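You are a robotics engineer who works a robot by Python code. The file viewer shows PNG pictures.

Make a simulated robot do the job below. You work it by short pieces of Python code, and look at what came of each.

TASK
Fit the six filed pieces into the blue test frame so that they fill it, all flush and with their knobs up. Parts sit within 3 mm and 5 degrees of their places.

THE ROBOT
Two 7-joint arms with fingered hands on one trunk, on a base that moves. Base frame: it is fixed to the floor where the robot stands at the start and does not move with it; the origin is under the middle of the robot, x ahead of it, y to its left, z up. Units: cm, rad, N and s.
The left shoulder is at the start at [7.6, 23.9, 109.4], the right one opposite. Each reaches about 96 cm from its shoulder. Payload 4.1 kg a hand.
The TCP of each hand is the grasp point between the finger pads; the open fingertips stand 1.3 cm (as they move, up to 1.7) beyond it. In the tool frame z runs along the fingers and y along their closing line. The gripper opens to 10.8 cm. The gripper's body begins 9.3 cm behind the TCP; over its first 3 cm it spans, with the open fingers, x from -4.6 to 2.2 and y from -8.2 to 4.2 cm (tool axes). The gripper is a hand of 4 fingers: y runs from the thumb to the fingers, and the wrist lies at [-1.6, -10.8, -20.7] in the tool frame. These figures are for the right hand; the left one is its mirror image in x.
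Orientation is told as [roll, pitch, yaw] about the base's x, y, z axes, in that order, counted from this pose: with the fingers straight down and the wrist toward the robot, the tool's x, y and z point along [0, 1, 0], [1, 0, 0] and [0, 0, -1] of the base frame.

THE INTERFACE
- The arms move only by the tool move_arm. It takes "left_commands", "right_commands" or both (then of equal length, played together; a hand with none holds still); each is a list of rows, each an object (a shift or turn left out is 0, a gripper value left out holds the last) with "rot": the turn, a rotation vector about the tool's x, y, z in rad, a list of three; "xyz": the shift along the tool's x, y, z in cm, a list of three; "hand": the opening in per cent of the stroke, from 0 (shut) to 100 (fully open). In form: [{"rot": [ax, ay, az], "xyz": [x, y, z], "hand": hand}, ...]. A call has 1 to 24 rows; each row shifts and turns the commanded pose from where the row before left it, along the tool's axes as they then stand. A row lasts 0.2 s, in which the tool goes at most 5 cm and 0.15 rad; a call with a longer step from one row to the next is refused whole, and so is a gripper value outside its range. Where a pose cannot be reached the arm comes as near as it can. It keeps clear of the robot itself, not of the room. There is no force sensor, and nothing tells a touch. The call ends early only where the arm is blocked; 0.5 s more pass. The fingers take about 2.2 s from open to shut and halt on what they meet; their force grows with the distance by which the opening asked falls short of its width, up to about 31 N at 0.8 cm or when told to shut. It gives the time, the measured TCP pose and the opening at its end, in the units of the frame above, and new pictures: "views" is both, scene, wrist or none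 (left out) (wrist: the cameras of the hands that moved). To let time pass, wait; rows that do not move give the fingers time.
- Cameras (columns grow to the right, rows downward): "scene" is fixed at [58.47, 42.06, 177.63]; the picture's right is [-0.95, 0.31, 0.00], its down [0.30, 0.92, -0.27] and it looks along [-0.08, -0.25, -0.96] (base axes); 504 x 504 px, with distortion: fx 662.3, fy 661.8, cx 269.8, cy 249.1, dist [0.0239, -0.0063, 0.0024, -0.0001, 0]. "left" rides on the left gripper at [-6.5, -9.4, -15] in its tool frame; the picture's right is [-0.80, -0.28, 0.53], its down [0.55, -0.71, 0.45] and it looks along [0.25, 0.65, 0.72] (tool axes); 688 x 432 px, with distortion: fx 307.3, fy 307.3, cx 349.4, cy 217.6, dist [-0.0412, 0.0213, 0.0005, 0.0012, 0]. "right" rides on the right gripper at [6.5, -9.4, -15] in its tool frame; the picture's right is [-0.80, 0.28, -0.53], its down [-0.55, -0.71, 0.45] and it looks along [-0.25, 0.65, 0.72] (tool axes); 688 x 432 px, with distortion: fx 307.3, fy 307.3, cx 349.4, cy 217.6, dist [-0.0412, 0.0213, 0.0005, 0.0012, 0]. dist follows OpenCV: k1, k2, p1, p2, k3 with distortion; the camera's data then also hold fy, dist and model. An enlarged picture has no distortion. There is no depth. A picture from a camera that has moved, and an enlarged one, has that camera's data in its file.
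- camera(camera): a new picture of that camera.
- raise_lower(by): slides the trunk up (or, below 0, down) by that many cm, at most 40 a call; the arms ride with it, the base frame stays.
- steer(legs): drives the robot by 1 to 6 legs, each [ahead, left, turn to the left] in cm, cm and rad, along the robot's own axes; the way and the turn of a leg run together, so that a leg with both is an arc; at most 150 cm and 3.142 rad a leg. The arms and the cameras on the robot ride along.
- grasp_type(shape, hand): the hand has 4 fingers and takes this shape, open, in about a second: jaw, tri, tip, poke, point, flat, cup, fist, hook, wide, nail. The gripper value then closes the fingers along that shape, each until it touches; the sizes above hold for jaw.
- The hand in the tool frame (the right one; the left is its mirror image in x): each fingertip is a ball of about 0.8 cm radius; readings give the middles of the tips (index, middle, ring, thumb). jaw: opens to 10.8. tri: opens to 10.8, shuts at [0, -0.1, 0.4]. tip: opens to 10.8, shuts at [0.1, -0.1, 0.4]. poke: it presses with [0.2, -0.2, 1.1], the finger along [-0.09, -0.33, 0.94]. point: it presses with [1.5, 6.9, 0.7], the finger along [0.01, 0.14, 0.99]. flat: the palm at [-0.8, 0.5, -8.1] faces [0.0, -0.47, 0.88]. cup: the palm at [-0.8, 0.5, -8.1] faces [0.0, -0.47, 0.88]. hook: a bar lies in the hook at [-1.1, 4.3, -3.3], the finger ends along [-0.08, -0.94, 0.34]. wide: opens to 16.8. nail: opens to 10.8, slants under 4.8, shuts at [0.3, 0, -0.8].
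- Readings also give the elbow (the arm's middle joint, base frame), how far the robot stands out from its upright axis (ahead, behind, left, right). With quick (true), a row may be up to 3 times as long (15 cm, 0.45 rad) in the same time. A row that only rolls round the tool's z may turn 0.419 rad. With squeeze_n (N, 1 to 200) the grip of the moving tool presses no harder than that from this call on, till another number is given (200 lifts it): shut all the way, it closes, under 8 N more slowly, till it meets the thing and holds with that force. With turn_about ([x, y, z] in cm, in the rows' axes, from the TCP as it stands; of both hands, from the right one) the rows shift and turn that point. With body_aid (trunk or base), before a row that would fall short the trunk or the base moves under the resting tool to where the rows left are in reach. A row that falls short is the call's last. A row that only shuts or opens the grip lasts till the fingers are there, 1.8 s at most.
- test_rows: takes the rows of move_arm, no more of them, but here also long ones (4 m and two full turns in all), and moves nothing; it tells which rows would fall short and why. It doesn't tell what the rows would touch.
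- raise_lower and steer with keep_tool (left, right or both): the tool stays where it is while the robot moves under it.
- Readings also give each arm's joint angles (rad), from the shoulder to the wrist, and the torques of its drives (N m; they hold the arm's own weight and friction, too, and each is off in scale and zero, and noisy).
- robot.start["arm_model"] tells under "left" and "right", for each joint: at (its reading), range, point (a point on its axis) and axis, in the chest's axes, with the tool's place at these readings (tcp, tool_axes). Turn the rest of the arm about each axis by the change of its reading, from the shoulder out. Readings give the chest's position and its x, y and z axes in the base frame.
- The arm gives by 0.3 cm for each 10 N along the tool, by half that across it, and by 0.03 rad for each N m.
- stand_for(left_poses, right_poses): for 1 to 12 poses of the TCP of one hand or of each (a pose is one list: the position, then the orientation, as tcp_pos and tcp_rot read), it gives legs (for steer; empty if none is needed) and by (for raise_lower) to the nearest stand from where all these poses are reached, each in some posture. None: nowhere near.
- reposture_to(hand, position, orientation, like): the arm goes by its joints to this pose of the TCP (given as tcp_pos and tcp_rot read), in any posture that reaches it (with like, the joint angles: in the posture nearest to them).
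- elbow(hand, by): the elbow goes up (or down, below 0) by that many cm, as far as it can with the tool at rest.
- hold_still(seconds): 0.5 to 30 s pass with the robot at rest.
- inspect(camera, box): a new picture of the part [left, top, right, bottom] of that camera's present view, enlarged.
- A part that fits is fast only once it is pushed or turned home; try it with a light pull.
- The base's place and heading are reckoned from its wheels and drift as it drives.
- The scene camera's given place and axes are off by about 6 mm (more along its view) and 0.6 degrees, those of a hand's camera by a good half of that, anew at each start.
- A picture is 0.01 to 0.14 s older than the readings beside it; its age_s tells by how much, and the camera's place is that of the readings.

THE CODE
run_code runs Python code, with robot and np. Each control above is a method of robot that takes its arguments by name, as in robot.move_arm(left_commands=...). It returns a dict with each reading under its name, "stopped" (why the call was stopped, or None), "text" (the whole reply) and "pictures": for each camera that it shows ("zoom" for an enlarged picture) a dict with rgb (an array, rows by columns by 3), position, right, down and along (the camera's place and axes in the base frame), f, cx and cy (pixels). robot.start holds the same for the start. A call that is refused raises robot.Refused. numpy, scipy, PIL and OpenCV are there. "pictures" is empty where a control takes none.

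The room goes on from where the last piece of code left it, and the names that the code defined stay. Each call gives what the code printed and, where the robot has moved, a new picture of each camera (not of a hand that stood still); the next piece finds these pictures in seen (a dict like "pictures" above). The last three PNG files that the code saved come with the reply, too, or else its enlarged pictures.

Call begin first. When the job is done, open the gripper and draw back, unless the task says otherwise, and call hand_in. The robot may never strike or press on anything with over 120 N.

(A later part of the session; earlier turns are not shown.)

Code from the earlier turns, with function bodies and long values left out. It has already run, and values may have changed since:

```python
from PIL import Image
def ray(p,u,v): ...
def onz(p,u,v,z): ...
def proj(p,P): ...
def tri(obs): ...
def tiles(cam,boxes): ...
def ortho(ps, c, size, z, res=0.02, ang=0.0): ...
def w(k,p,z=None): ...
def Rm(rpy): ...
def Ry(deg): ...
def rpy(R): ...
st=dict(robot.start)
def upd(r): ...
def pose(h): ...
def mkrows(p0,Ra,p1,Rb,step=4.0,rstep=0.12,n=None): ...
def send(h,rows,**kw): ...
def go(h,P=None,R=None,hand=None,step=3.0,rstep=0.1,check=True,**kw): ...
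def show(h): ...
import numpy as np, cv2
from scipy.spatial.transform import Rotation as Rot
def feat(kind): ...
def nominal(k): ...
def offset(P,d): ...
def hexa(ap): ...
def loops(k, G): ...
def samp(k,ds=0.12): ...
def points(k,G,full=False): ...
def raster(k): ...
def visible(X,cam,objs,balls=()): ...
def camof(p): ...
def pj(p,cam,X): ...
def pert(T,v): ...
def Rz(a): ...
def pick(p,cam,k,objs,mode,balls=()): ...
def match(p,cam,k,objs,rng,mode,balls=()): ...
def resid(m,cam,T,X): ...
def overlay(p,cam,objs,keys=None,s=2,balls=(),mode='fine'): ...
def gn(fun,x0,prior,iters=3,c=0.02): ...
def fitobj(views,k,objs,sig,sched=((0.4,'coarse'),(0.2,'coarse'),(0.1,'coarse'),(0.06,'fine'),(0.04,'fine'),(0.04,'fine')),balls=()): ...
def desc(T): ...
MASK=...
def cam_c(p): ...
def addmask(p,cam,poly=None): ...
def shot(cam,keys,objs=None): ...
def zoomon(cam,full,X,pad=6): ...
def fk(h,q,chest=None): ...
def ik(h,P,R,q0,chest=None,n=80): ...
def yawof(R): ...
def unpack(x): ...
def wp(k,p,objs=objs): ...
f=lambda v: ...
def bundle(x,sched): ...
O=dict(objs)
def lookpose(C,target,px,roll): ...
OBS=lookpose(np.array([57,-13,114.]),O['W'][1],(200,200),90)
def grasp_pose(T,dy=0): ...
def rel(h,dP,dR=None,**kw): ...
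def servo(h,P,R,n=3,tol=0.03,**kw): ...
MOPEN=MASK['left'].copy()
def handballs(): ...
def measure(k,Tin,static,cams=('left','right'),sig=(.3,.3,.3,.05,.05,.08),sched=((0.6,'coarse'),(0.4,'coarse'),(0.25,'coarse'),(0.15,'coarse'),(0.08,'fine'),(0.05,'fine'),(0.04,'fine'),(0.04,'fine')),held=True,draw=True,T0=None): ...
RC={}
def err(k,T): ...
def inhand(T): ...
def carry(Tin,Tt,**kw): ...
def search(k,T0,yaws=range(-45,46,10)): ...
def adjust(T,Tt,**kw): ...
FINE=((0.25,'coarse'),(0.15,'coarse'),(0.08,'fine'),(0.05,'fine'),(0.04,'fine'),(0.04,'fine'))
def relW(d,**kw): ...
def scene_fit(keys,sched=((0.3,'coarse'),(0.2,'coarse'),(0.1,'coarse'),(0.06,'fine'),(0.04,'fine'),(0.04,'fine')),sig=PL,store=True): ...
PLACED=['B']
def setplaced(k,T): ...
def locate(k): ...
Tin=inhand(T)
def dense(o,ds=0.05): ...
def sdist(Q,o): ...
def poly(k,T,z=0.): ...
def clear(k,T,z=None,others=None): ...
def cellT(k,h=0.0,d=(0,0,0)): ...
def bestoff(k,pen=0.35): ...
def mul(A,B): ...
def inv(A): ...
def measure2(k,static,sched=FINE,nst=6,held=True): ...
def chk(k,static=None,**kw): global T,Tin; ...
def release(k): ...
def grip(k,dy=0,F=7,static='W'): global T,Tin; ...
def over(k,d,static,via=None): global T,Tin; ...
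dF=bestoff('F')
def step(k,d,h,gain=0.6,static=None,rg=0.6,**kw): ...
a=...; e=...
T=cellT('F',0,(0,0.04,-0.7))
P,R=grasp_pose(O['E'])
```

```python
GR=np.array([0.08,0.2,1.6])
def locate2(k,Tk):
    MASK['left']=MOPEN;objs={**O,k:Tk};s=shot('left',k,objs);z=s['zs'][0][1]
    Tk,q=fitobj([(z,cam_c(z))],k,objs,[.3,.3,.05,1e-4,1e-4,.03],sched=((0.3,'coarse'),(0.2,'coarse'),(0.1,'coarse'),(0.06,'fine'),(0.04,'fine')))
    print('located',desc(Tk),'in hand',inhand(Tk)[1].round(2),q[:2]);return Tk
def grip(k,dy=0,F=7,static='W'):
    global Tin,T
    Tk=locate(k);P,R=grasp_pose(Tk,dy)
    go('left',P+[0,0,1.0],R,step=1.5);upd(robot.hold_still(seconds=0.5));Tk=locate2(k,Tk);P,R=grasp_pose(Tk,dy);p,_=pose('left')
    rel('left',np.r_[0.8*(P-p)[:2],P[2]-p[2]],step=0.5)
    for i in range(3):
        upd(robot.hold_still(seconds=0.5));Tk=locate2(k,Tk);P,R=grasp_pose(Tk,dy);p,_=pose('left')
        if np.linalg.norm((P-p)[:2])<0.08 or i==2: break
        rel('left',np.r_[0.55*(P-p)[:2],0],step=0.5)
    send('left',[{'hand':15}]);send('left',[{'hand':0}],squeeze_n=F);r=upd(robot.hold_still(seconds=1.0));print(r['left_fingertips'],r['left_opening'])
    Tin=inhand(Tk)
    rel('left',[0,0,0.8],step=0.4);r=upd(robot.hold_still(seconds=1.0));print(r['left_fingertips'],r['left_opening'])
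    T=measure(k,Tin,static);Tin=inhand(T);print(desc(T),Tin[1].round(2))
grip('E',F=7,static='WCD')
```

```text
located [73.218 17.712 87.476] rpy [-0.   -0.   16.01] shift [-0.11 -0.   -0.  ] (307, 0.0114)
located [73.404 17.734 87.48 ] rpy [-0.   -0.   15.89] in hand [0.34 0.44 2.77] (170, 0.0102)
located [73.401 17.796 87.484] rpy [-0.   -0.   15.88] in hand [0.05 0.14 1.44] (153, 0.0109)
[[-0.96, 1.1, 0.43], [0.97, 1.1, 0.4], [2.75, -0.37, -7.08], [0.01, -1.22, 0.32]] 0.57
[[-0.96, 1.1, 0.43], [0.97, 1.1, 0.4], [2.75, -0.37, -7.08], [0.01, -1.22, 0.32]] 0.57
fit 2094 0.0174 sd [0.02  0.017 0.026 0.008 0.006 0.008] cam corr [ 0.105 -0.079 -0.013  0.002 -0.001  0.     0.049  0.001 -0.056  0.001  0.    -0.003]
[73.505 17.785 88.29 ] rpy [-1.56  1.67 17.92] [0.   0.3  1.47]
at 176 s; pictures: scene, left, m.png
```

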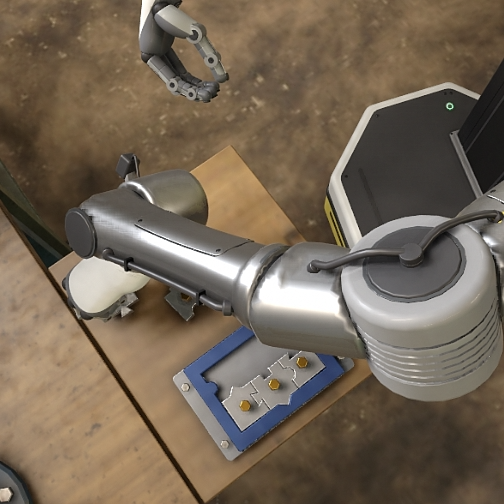

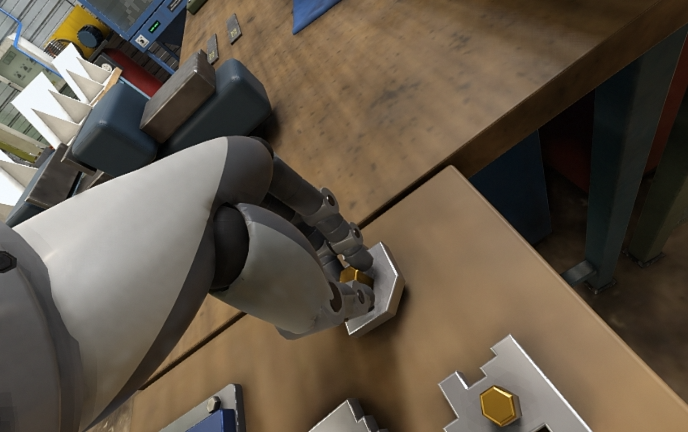

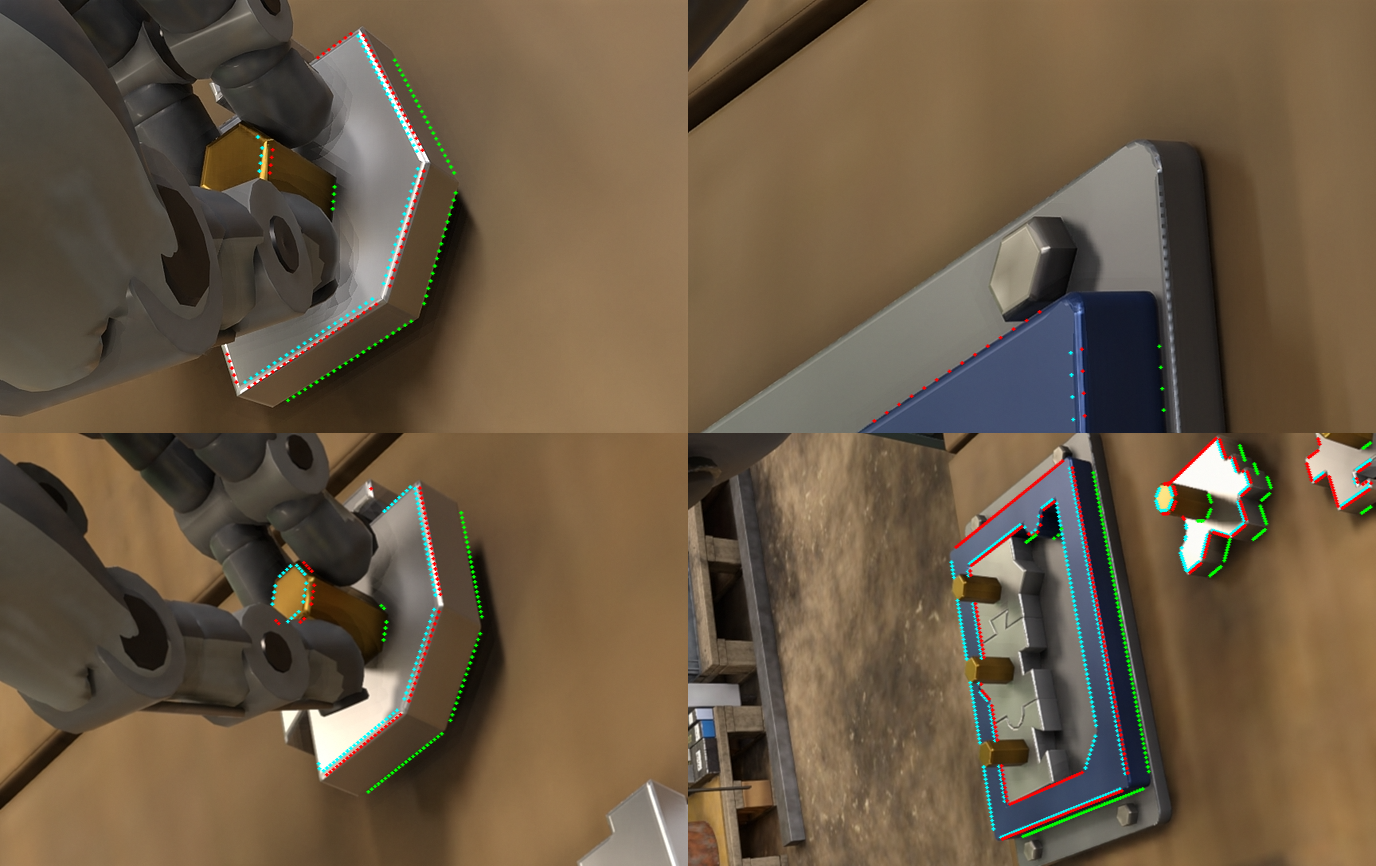

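```python
dEE=bestoff('E')
over('E',dEE,'WAF')
e,a=chk('E','WAF',nst=8)
step('E',dEE,2.3,1,'WAF',1,sched=((0.4,'coarse'),)+FINE)
for h in (1.9,1.65,1.45): e,a=step('E',dEE,h,0.5,'WAF',0.5)
```

```text
best [ 0.021 -0.026  0.166] {'W': 0.07924018135073145, 'B': 0.07394521199717134}
[[-0.96, 1.1, 0.43], [0.97, 1.1, 0.4], [2.75, -0.37, -7.08], [0.01, -1.22, 0.32]] 0.63 [1.67, 1.257, -1.998, 2.171, -2.398, 1.066, -1.265]
fit 2145 0.0193 sd [0.015 0.024 0.023 0.008 0.005 0.007] cam corr [-0.009 -0.021  0.032  0.001  0.001 -0.    -0.177  0.121  0.006 -0.004 -0.003 -0.001]
E off its cell (a,b,up) [ 0.137 -0.049  4.546] deg [ 0.33  0.14 -0.86]
scores [142, 138, 138, 138, 137, 136, 134, 131, 122] spread [0.004 0.005 0.015] moved in hand [ 0.01  0.01 -0.06] [-0.7 -0.7 -0.3]
E off its cell (a,b,up) [ 0.152 -0.05   4.499] deg [-0.38 -0.44 -1.15]
   clear {'W': 0.005, 'B': -0.099} tcp [53.55, 30.1, 94.4] cmd [53.38 30.08 94.21] open 0.63
scores [140, 140, 139, 135, 129, 123, 111] spread [0.004 0.003 0.007] moved in hand [-0.03 -0.01  0.01] [-0.4 -0.2 -0.9]
E off its cell (a,b,up) [-0.031 -0.047  2.276] deg [-0.35 -0.59 -0.5 ]
   clear {'W': 0.033, 'B': 0.056} tcp [53.41, 30.04, 92.14] cmd [53.27 30.04 92.02] open 0.62
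scores [142, 141, 138, 135, 133, 133, 119] spread [0.004 0.003 0.01 ] moved in hand [ 0.02  0.01 -0.04] [0.  0.2 0. ]
E off its cell (a,b,up) [-0.033  0.116  1.853] deg [ 0.06  0.17 -0.07]
   clear {'W': 0.069, 'B': -0.076} tcp [53.43, 30.13, 91.68] cmd [53.3  30.06 91.64] open 0.62
scores [146, 143, 142, 138, 133, 133, 124] spread [0.006 0.003 0.013] moved in hand [-0.03 -0.01  0.04] [-1.   0.1 -0.7]
E off its cell (a,b,up) [ 0.003 -0.074  1.716] deg [-1.08  0.17 -0.75]
   clear {'W': -0.019, 'B': 0.053} tcp [53.38, 30.06, 91.67] cmd [53.35 30.   91.44] open 0.63
scores [148, 146, 142, 142, 142, 131, 116] spread [0.005 0.004 0.015] moved in hand [-0.03 -0.02  0.05] [ 0.   0.7 -0. ]
E off its cell (a,b,up) [ 0.002 -0.101  1.497] deg [-0.55  0.73 -0.19]
   clear {'W': -0.013, 'B': 0.022} tcp [53.52, 30.07, 91.26] cmd [53.35 30.01 91.17] open 0.66
at 188 s; pictures: scene, left, m.png
```

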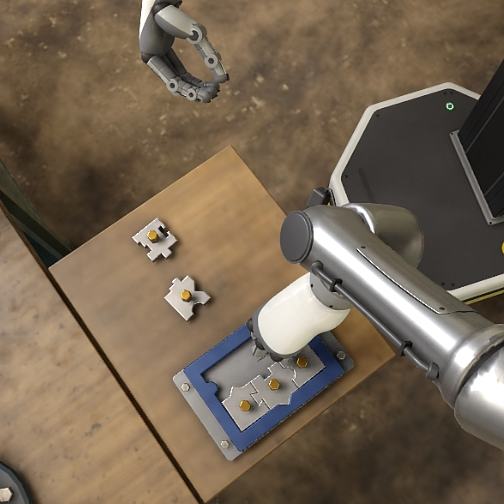

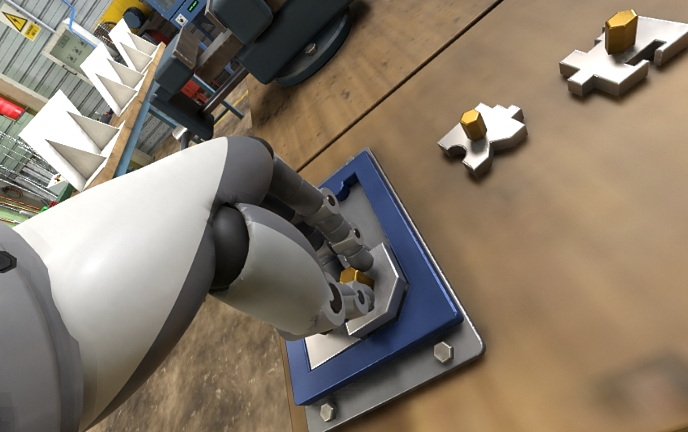

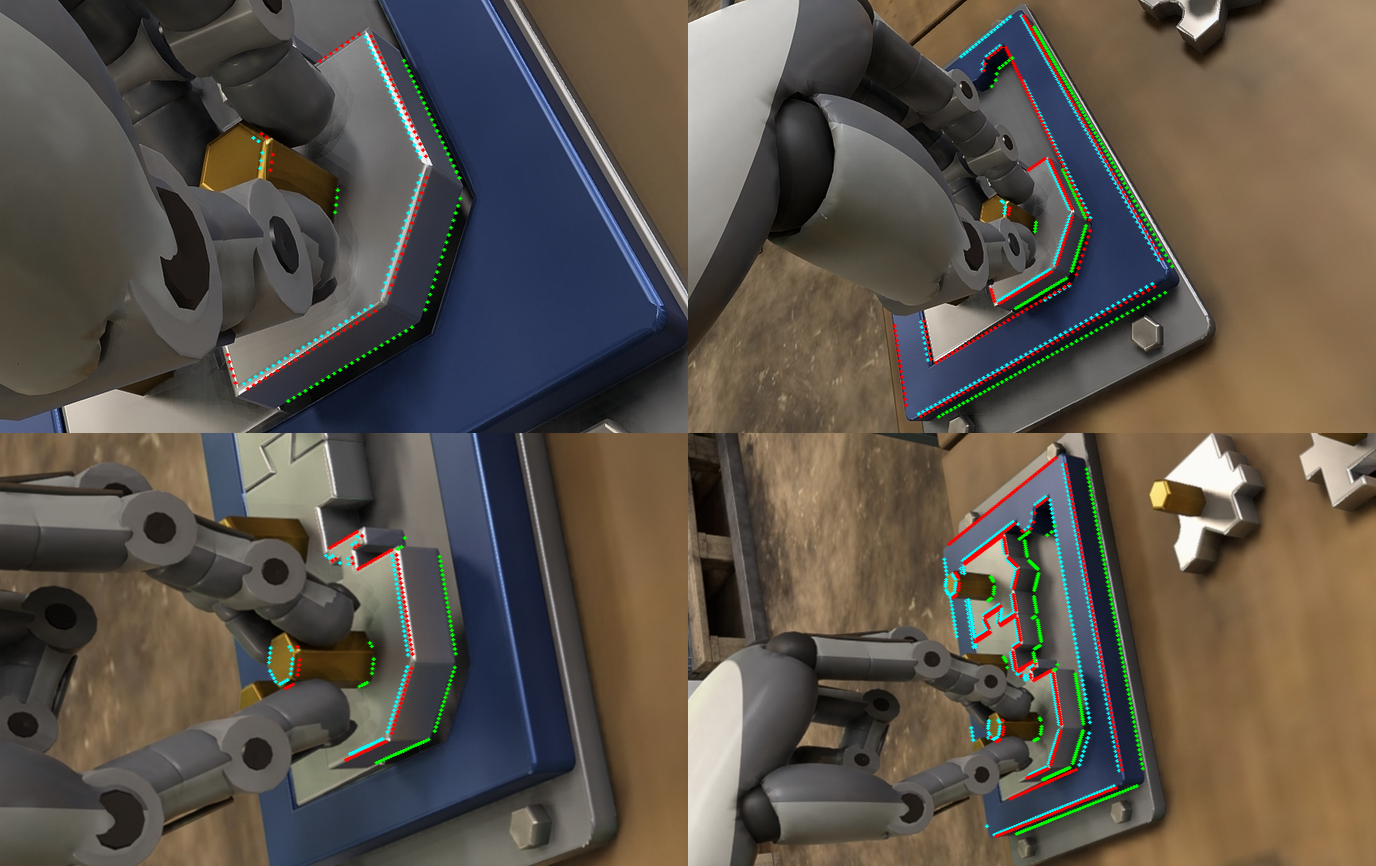

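```python
def retry(k,d,static,h=1.42,up=0.7,gain=1.0,rg=0.5):
    Tt=cellT(k,h,d);dp=Tt[1]-T[1];dp[:2]*=gain;dp[2]+=up
    rv=Rot.from_matrix(Tt[0]@T[0].T).as_rotvec()*rg
    adjust(T,(Rot.from_rotvec(rv).as_matrix()@T[0],T[1]+dp),step=0.4,rstep=0.04)
    relW([0,0,-up],step=0.2)
    return chk(k,static)
def align(k,d,static,n=4,ok=0.04):
    global e,a
    for i in range(n):
        e,a=retry(k,d,static,gain=0.9)
        if min(clear(k,T).values())>ok: return True
    return False
print(align('E',dEE,'WAF'))
```

```text
scores [137, 134, 134, 133, 131, 130, 122] spread [0.026 0.013 0.036] moved in hand [ 0.02  0.01 -0.03] [ 0.8 -1.   0.2]
E off its cell (a,b,up) [0.008 0.078 1.376] deg [ 0.51 -0.53 -0.04]
   clear {'W': 0.126, 'B': -0.047} tcp [53.4, 30.14, 91.27] cmd [53.34 30.06 91.09] open 0.56
scores [144, 143, 139, 130, 118, 115, 108] spread [0.007 0.002 0.011] moved in hand [-0.02 -0.01  0.02] [-0.8  0.2 -0.6]
E off its cell (a,b,up) [ 0.066 -0.116  1.423] deg [-0.12 -0.35 -0.58]
   clear {'W': -0.034, 'B': -0.014} tcp [53.49, 30.0, 91.26] cmd [53.38 29.99 91.14] open 0.58
scores [141, 138, 135, 133, 132, 129, 111] spread [0.007 0.004 0.018] moved in hand [-0.01 -0.    0.01] [0.2 0.3 0.1]
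E off its cell (a,b,up) [-0.042 -0.029  1.462] deg [ 0.07  0.07 -0.01]
   clear {'W': 0.057, 'B': 0.025} tcp [53.43, 30.02, 91.23] cmd [53.33 30.05 91.14] open 0.58
scores [150, 147, 147, 146, 142, 142, 140] spread [0.003 0.006 0.013] moved in hand [ 0.01  0.   -0.02] [-0.1  0.2 -0.2]
E off its cell (a,b,up) [0.098 0.019 1.45 ] deg [-0.15  0.25 -0.2 ]
   clear {'W': 0.115, 'B': 0.019} tcp [53.52, 30.1, 91.31] cmd [53.38 30.07 91.1 ] open 0.61
False
at 200 s; pictures: scene, m.png
```

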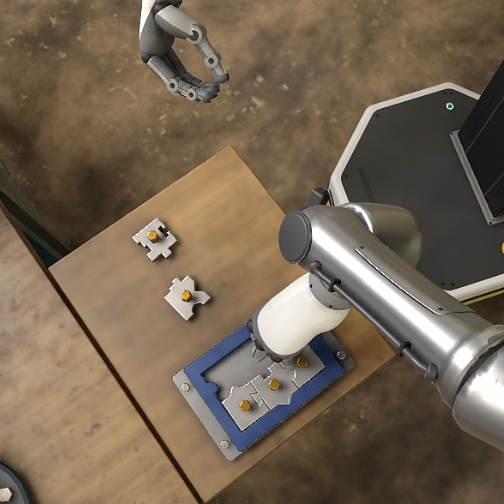

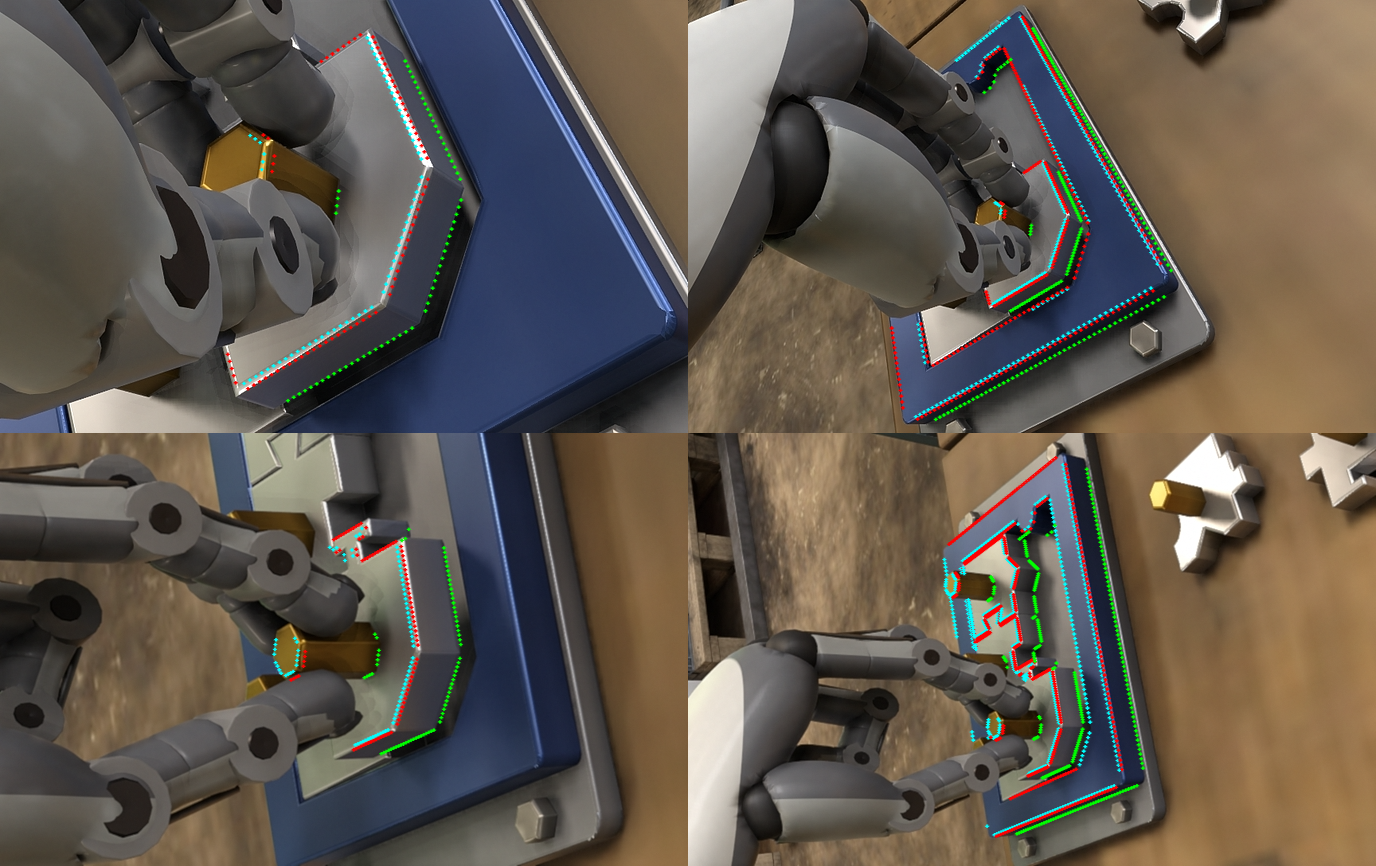

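```python
relW([-0.02,-0.02,-0.45],step=0.15);e,a=chk('E','WAF',nst=8)
```

```text
scores [144, 144, 144, 144, 143, 143, 142, 138, 129] spread [0.001 0.002 0.003] moved in hand [-0.02  0.01  0.02] [ 0.2  0.2 -0.2]
E off its cell (a,b,up) [ 0.052 -0.022  0.966] deg [ 0.15  0.35 -0.51]
   clear {'W': 0.069, 'B': 0.041} tcp [53.53, 29.94, 90.82] cmd [53.36 30.04 90.65] open 0.6
at 201 s; pictures: scene, left, m.png
```

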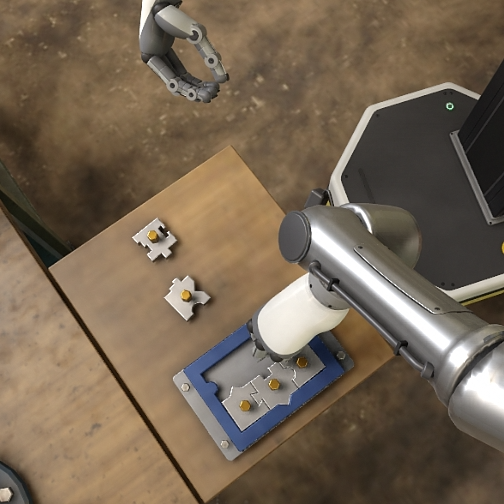

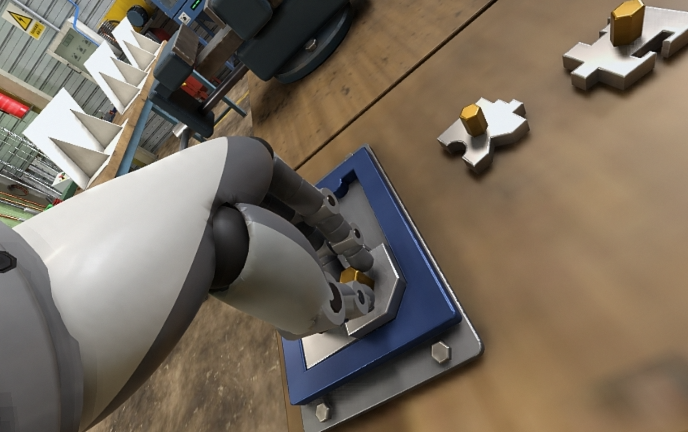

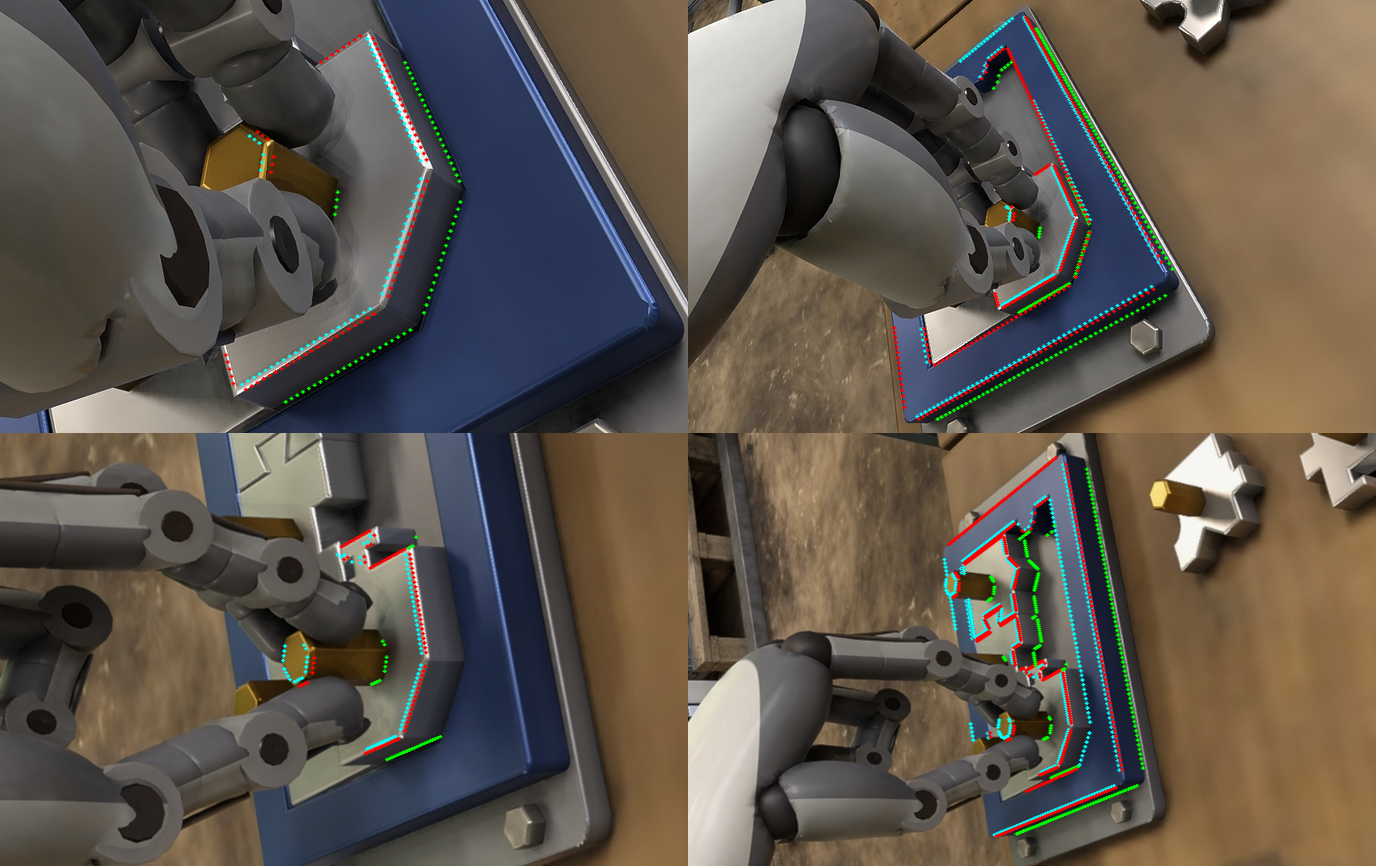

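```python
e,a=step('E',(0,0.01,0),0.35,0.5,'WAF',0.5)
if abs(a).max()<2.5 and e[2]<0.55:
    relW([-0.4*(e[0]),-0.4*(e[1]-0.01),-e[2]-0.04],step=0.15);e,a=chk('E','WAF')
```

```text
scores [136, 136, 135, 135, 135, 134, 131] spread [0.001 0.003 0.002] moved in hand [ 0.01 -0.02 -0.01] [-0.5 -0.1 -0.3]
E off its cell (a,b,up) [-0.012 -0.018  0.373] deg [-0.4   0.46 -0.24]
   clear {'W': 0.069, 'B': 0.054} tcp [53.4, 30.1, 90.24] cmd [53.33 30.05 90.03] open 0.6
scores [126, 125, 122, 122, 120, 103, 84] spread [0.004 0.002 0.01 ] moved in hand [ 0.04  0.   -0.01] [-0.7 -1.6 -0.1]
E off its cell (a,b,up) [ 0.02   0.003 -0.018] deg [-1.02 -1.27 -0.3 ]
   clear {'W': 0.078, 'B': 0.049} tcp [53.37, 30.12, 89.73] cmd [53.33 30.06 89.62] open 0.63
at 205 s; pictures: scene, left, m.png
```

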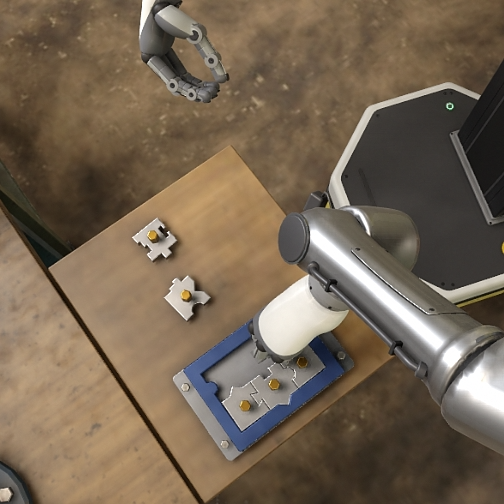

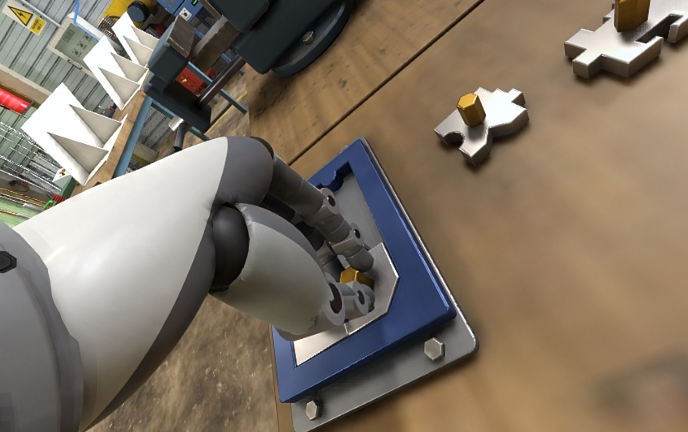

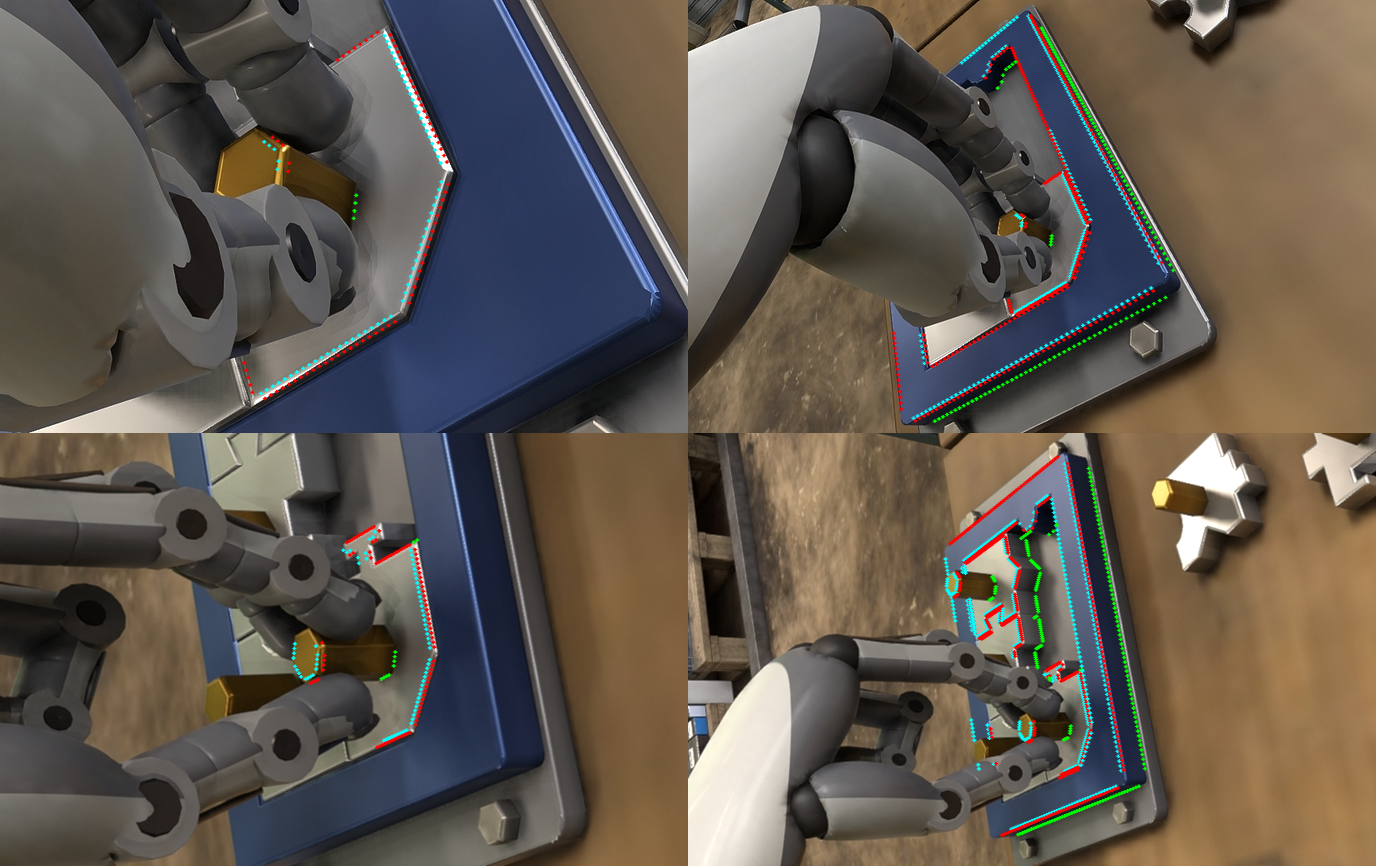

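```python
release('E')
go('right',OBS[0]+[-2,-9,0],OBS[1])
P,R=grasp_pose(O['C']);go('left',(56,17,96),Ry(10),hand=24);scene_fit(PLACED)
go('left',P+[0,0,5],R);show('left');print(st['left_joint angles'])
dC=bestoff('C')
```

```text
B [52.197 34.581 88.253] rpy [-0.   -0.   19.28] (344, 0.0089)
B off its cell (a,b,up) [-0.012  0.003 -0.   ] deg [-0.   -0.    0.61]
A [56.535 36.109 88.253] rpy [-0.   -0.   18.64] (350, 0.0094)
A off its cell (a,b,up) [-0.     0.062 -0.   ] deg [-0.   -0.   -0.02]
F [60.885 37.519 88.253] rpy [-0.   -0.   18.19] (354, 0.0086)
F off its cell (a,b,up) [-0.015  0.006 -0.   ] deg [-0.   -0.   -0.47]
E [53.687 30.266 88.253] rpy [-0.    0.   18.99] (374, 0.0095)
E off its cell (a,b,up) [0.018 0.025 0.   ] deg [-0.    0.    0.32]
left t 214.9 [66.24, 11.45, 94.18] [-0.06 -0.06 23.09] open 2.47 cmd [66.13 11.41 94.08] [ 0.    0.   23.16]
[1.67, 0.71, -1.827, 1.616, -2.079, 1.164, -1.272]
best [0.015 0.049 0.322] {'W': 0.1433818639751284, 'A': 0.1046643380911492, 'E': 0.1037281558508569}
at 215 s; pictures: scene, right, left, s.png
```

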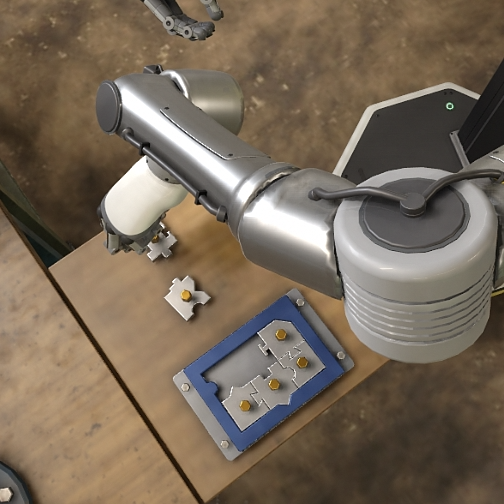

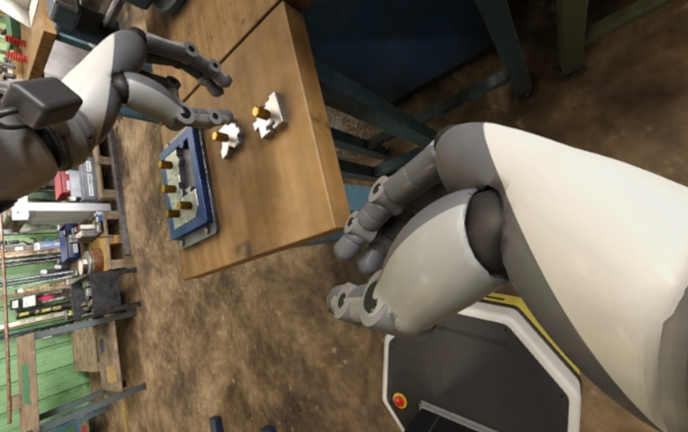

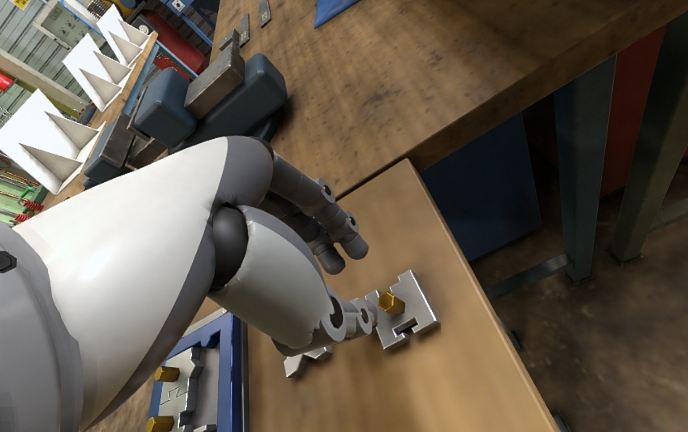

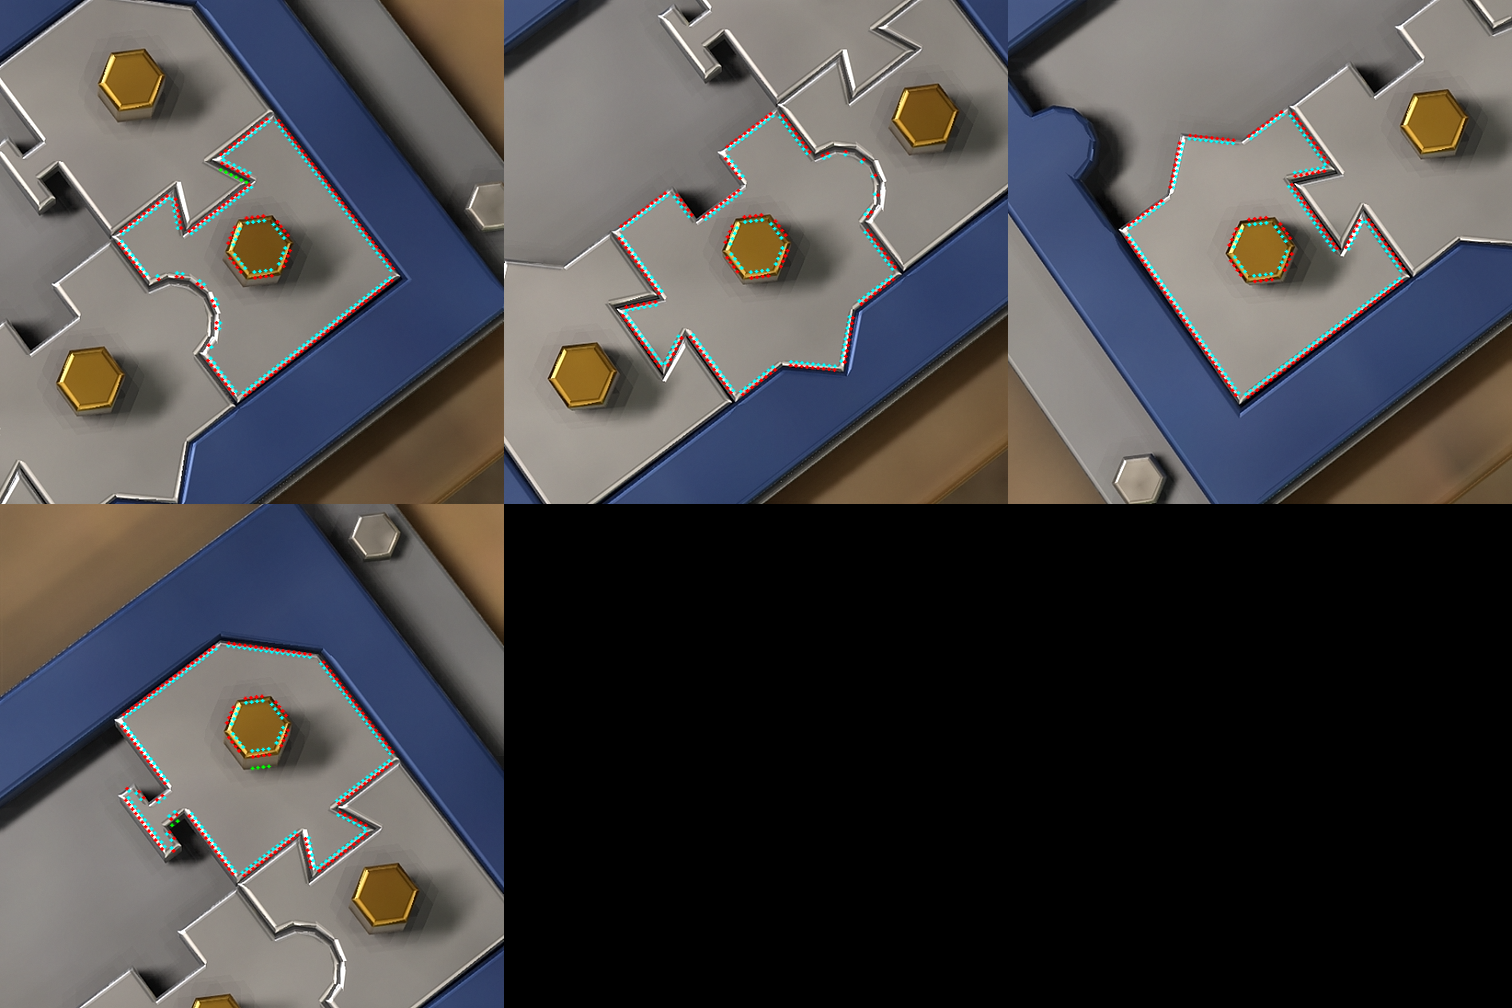

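```python
RC['pos']=None
grip('C',F=7,static='WD')
rel('left',[0,0,4.5],step=1)
carry(Tin,cellT('C',4.5,dC),step=2,rstep=0.07)
go('right',*OBS);upd(robot.hold_still(seconds=0.5));print(st['left_fingertips'],st['left_opening']);RC['pos']=None
T=measure('C',Tin,'WEFD');Tin=inhand(T);err('C',T);RC['Tc']=mul(inv(RC['left']),T)
e,a=chk('C','WEFD',nst=8)
```

```text
located [66.226 11.683 87.487] rpy [ 0.   -0.   23.29] shift [-0.06  0.12  0.01] (336, 0.0129)
located [66.155 11.747 87.498] rpy [ 0.   -0.   23.49] in hand [0.2  0.09 2.76] (238, 0.0155)
located [66.193 11.637 87.497] rpy [ 0.  -0.  23.1] in hand [0.06 0.24 1.54] (104, 0.003)
[[-1.04, 1.08, 0.54], [1.04, 1.11, 0.44], [2.72, -0.62, -6.97], [0.08, -1.15, 0.37]] 0.69
[[-0.82, 1.08, 0.4], [0.92, 1.06, 0.42], [2.76, -0.49, -7.06], [0.08, -1.15, 0.37]] 0.81
fit 1391 0.0222 sd [0.038 0.04  0.047 0.006 0.005 0.006] cam corr [-0.025 -0.055  0.002 -0.001 -0.001 -0.    -0.155  0.126 -0.012 -0.003 -0.004 -0.001]
[66.36  11.749 88.046] rpy [-0.86  1.86 23.44] [0.06 0.37 1.87]
[[-0.99, 0.99, 0.4], [0.92, 1.06, 0.42], [2.76, -0.49, -7.06], [0.08, -1.15, 0.37]] 0.64
fit 3043 0.0212 sd [0.012 0.016 0.016 0.006 0.005 0.005] cam corr [ 0.06   0.026  0.074 -0.002  0.002 -0.001 -0.221 -0.     0.031 -0.002 -0.005 -0.004]
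C off its cell (a,b,up) [0.081 0.029 4.858] deg [-0.41 -2.99 -1.95]
scores [141, 139, 135, 134, 132, 132, 130, 123, 122] spread [0.    0.003 0.011] moved in hand [-0.08 -0.08  0.02] [ 0.4  0.3 -0.4]
C off its cell (a,b,up) [ 0.052 -0.032  4.859] deg [-0.06 -2.8  -2.51]
   clear {'W': -0.023, 'A': -0.142, 'E': -0.03} tcp [57.72, 31.67, 94.84] cmd [57.64 31.53 94.61] open 0.73
at 230 s; pictures: scene, right, left, m.png
```

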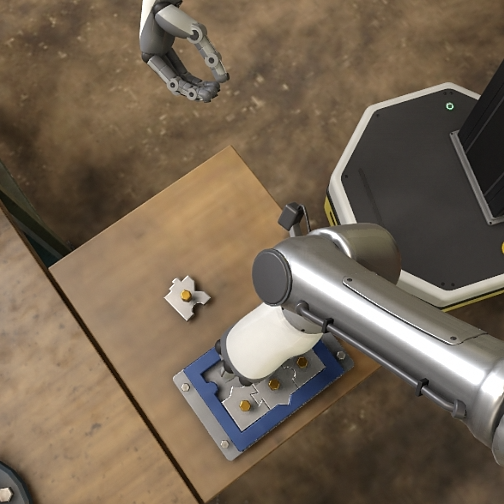

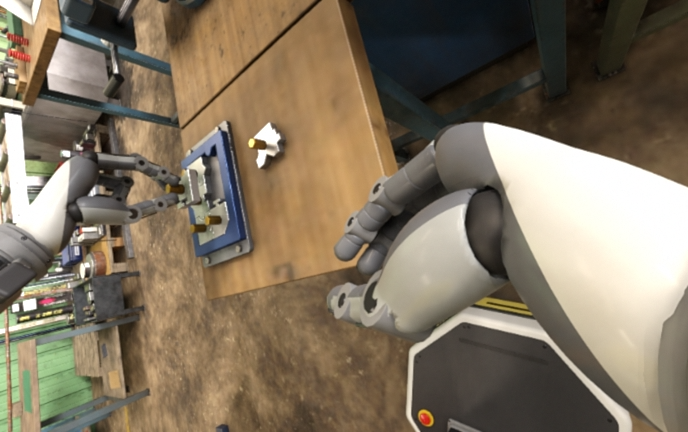

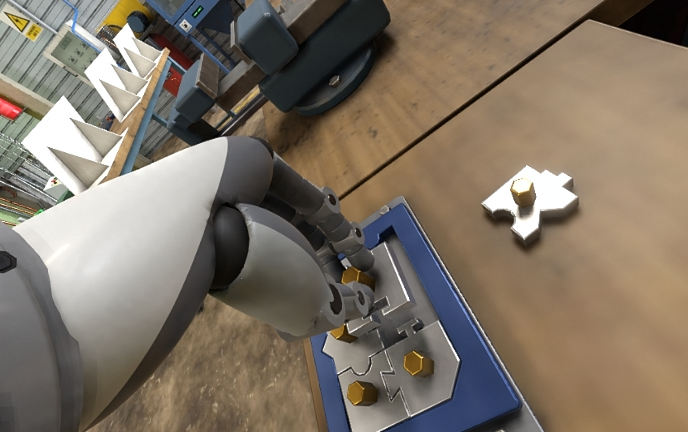

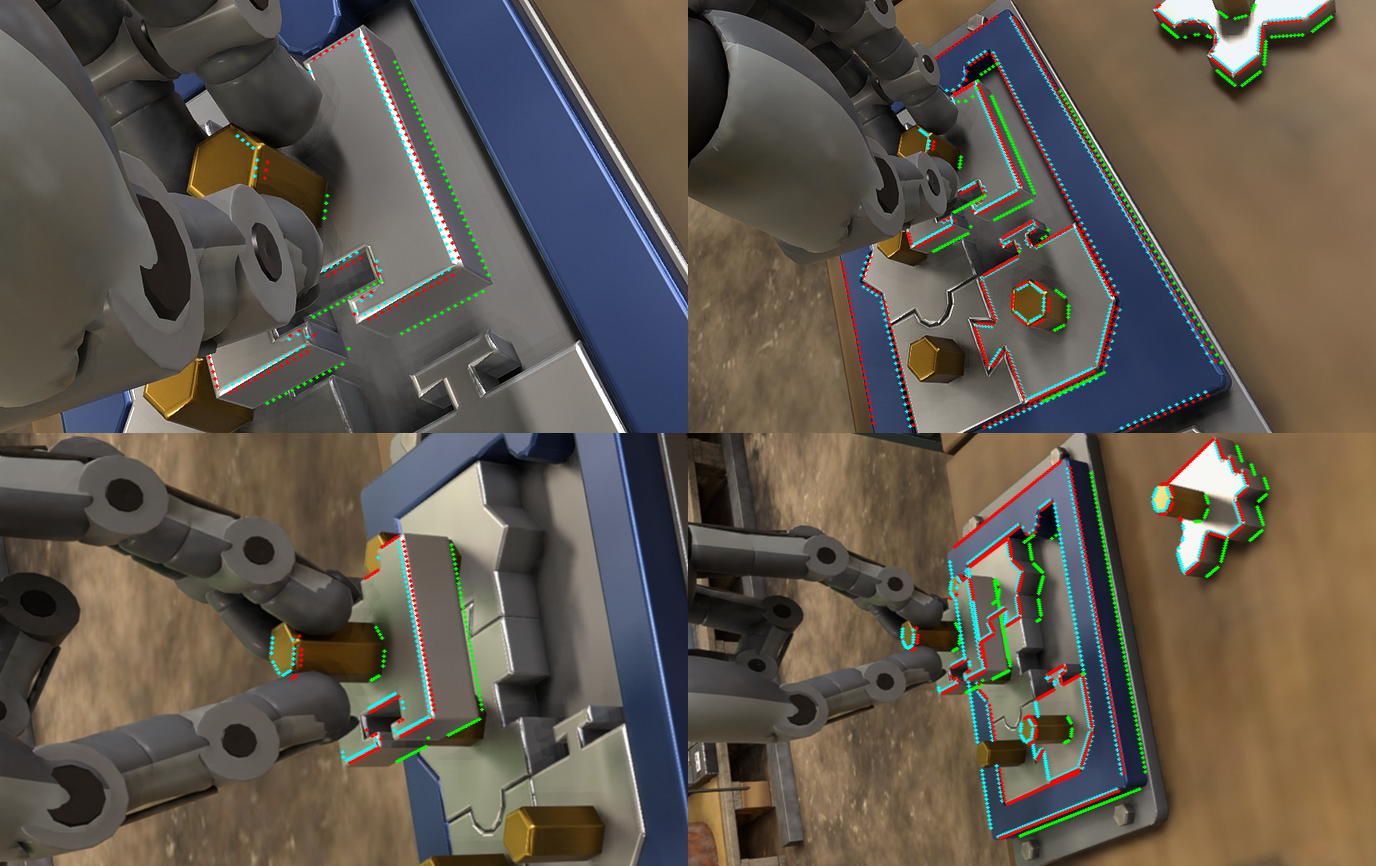

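```python
e,a=step('C',dC,2.4,1,'WED',0.3,nst=20,sched=((0.4,'coarse'),)+FINE)
e,a=chk('C','WED',nst=20)
V=RC['V'];Image.fromarray(np.vstack([overlay(V[0][2][0][1],RC['left'],{**O,'C':T},['C'],2),overlay(V[1][2][0][1],RC['cam'],{**O,'C':T},['C'],2,V[1][3])])).save('m.png')
```

```text
scores [149, 149, 149, 149, 148, 148, 147, 146, 145, 142, 142, 138, 134, 130, 123, 123, 120, 117, 114, 114, 110] spread [0.004 0.004 0.003] moved in hand [ 0.01 -0.03  0.06] [-1.   0.8 -0.5]
C off its cell (a,b,up) [-0.014 -0.034  2.514] deg [-1.52 -1.42 -2.37]
   clear {'W': -0.049, 'A': -0.04, 'E': 0.004} tcp [57.73, 31.72, 92.39] cmd [57.6  31.6  92.16] open 0.76
scores [146, 145, 145, 145, 145, 145, 145, 145, 145, 144, 143, 143, 140, 137, 135, 134, 134, 132, 129, 128, 126] spread [0.01  0.004 0.003] moved in hand [ 0.05  0.02 -0.07] [0.1 0.4 0.1]
C off its cell (a,b,up) [0.022 0.017 2.491] deg [-1.46 -1.17 -2.22]
   clear {'W': 0.009, 'A': -0.063, 'E': 0.038} tcp [57.73, 31.72, 92.4] cmd [57.6  31.6  92.16] open 0.76
at 234 s; pictures: scene, left, m.png
```

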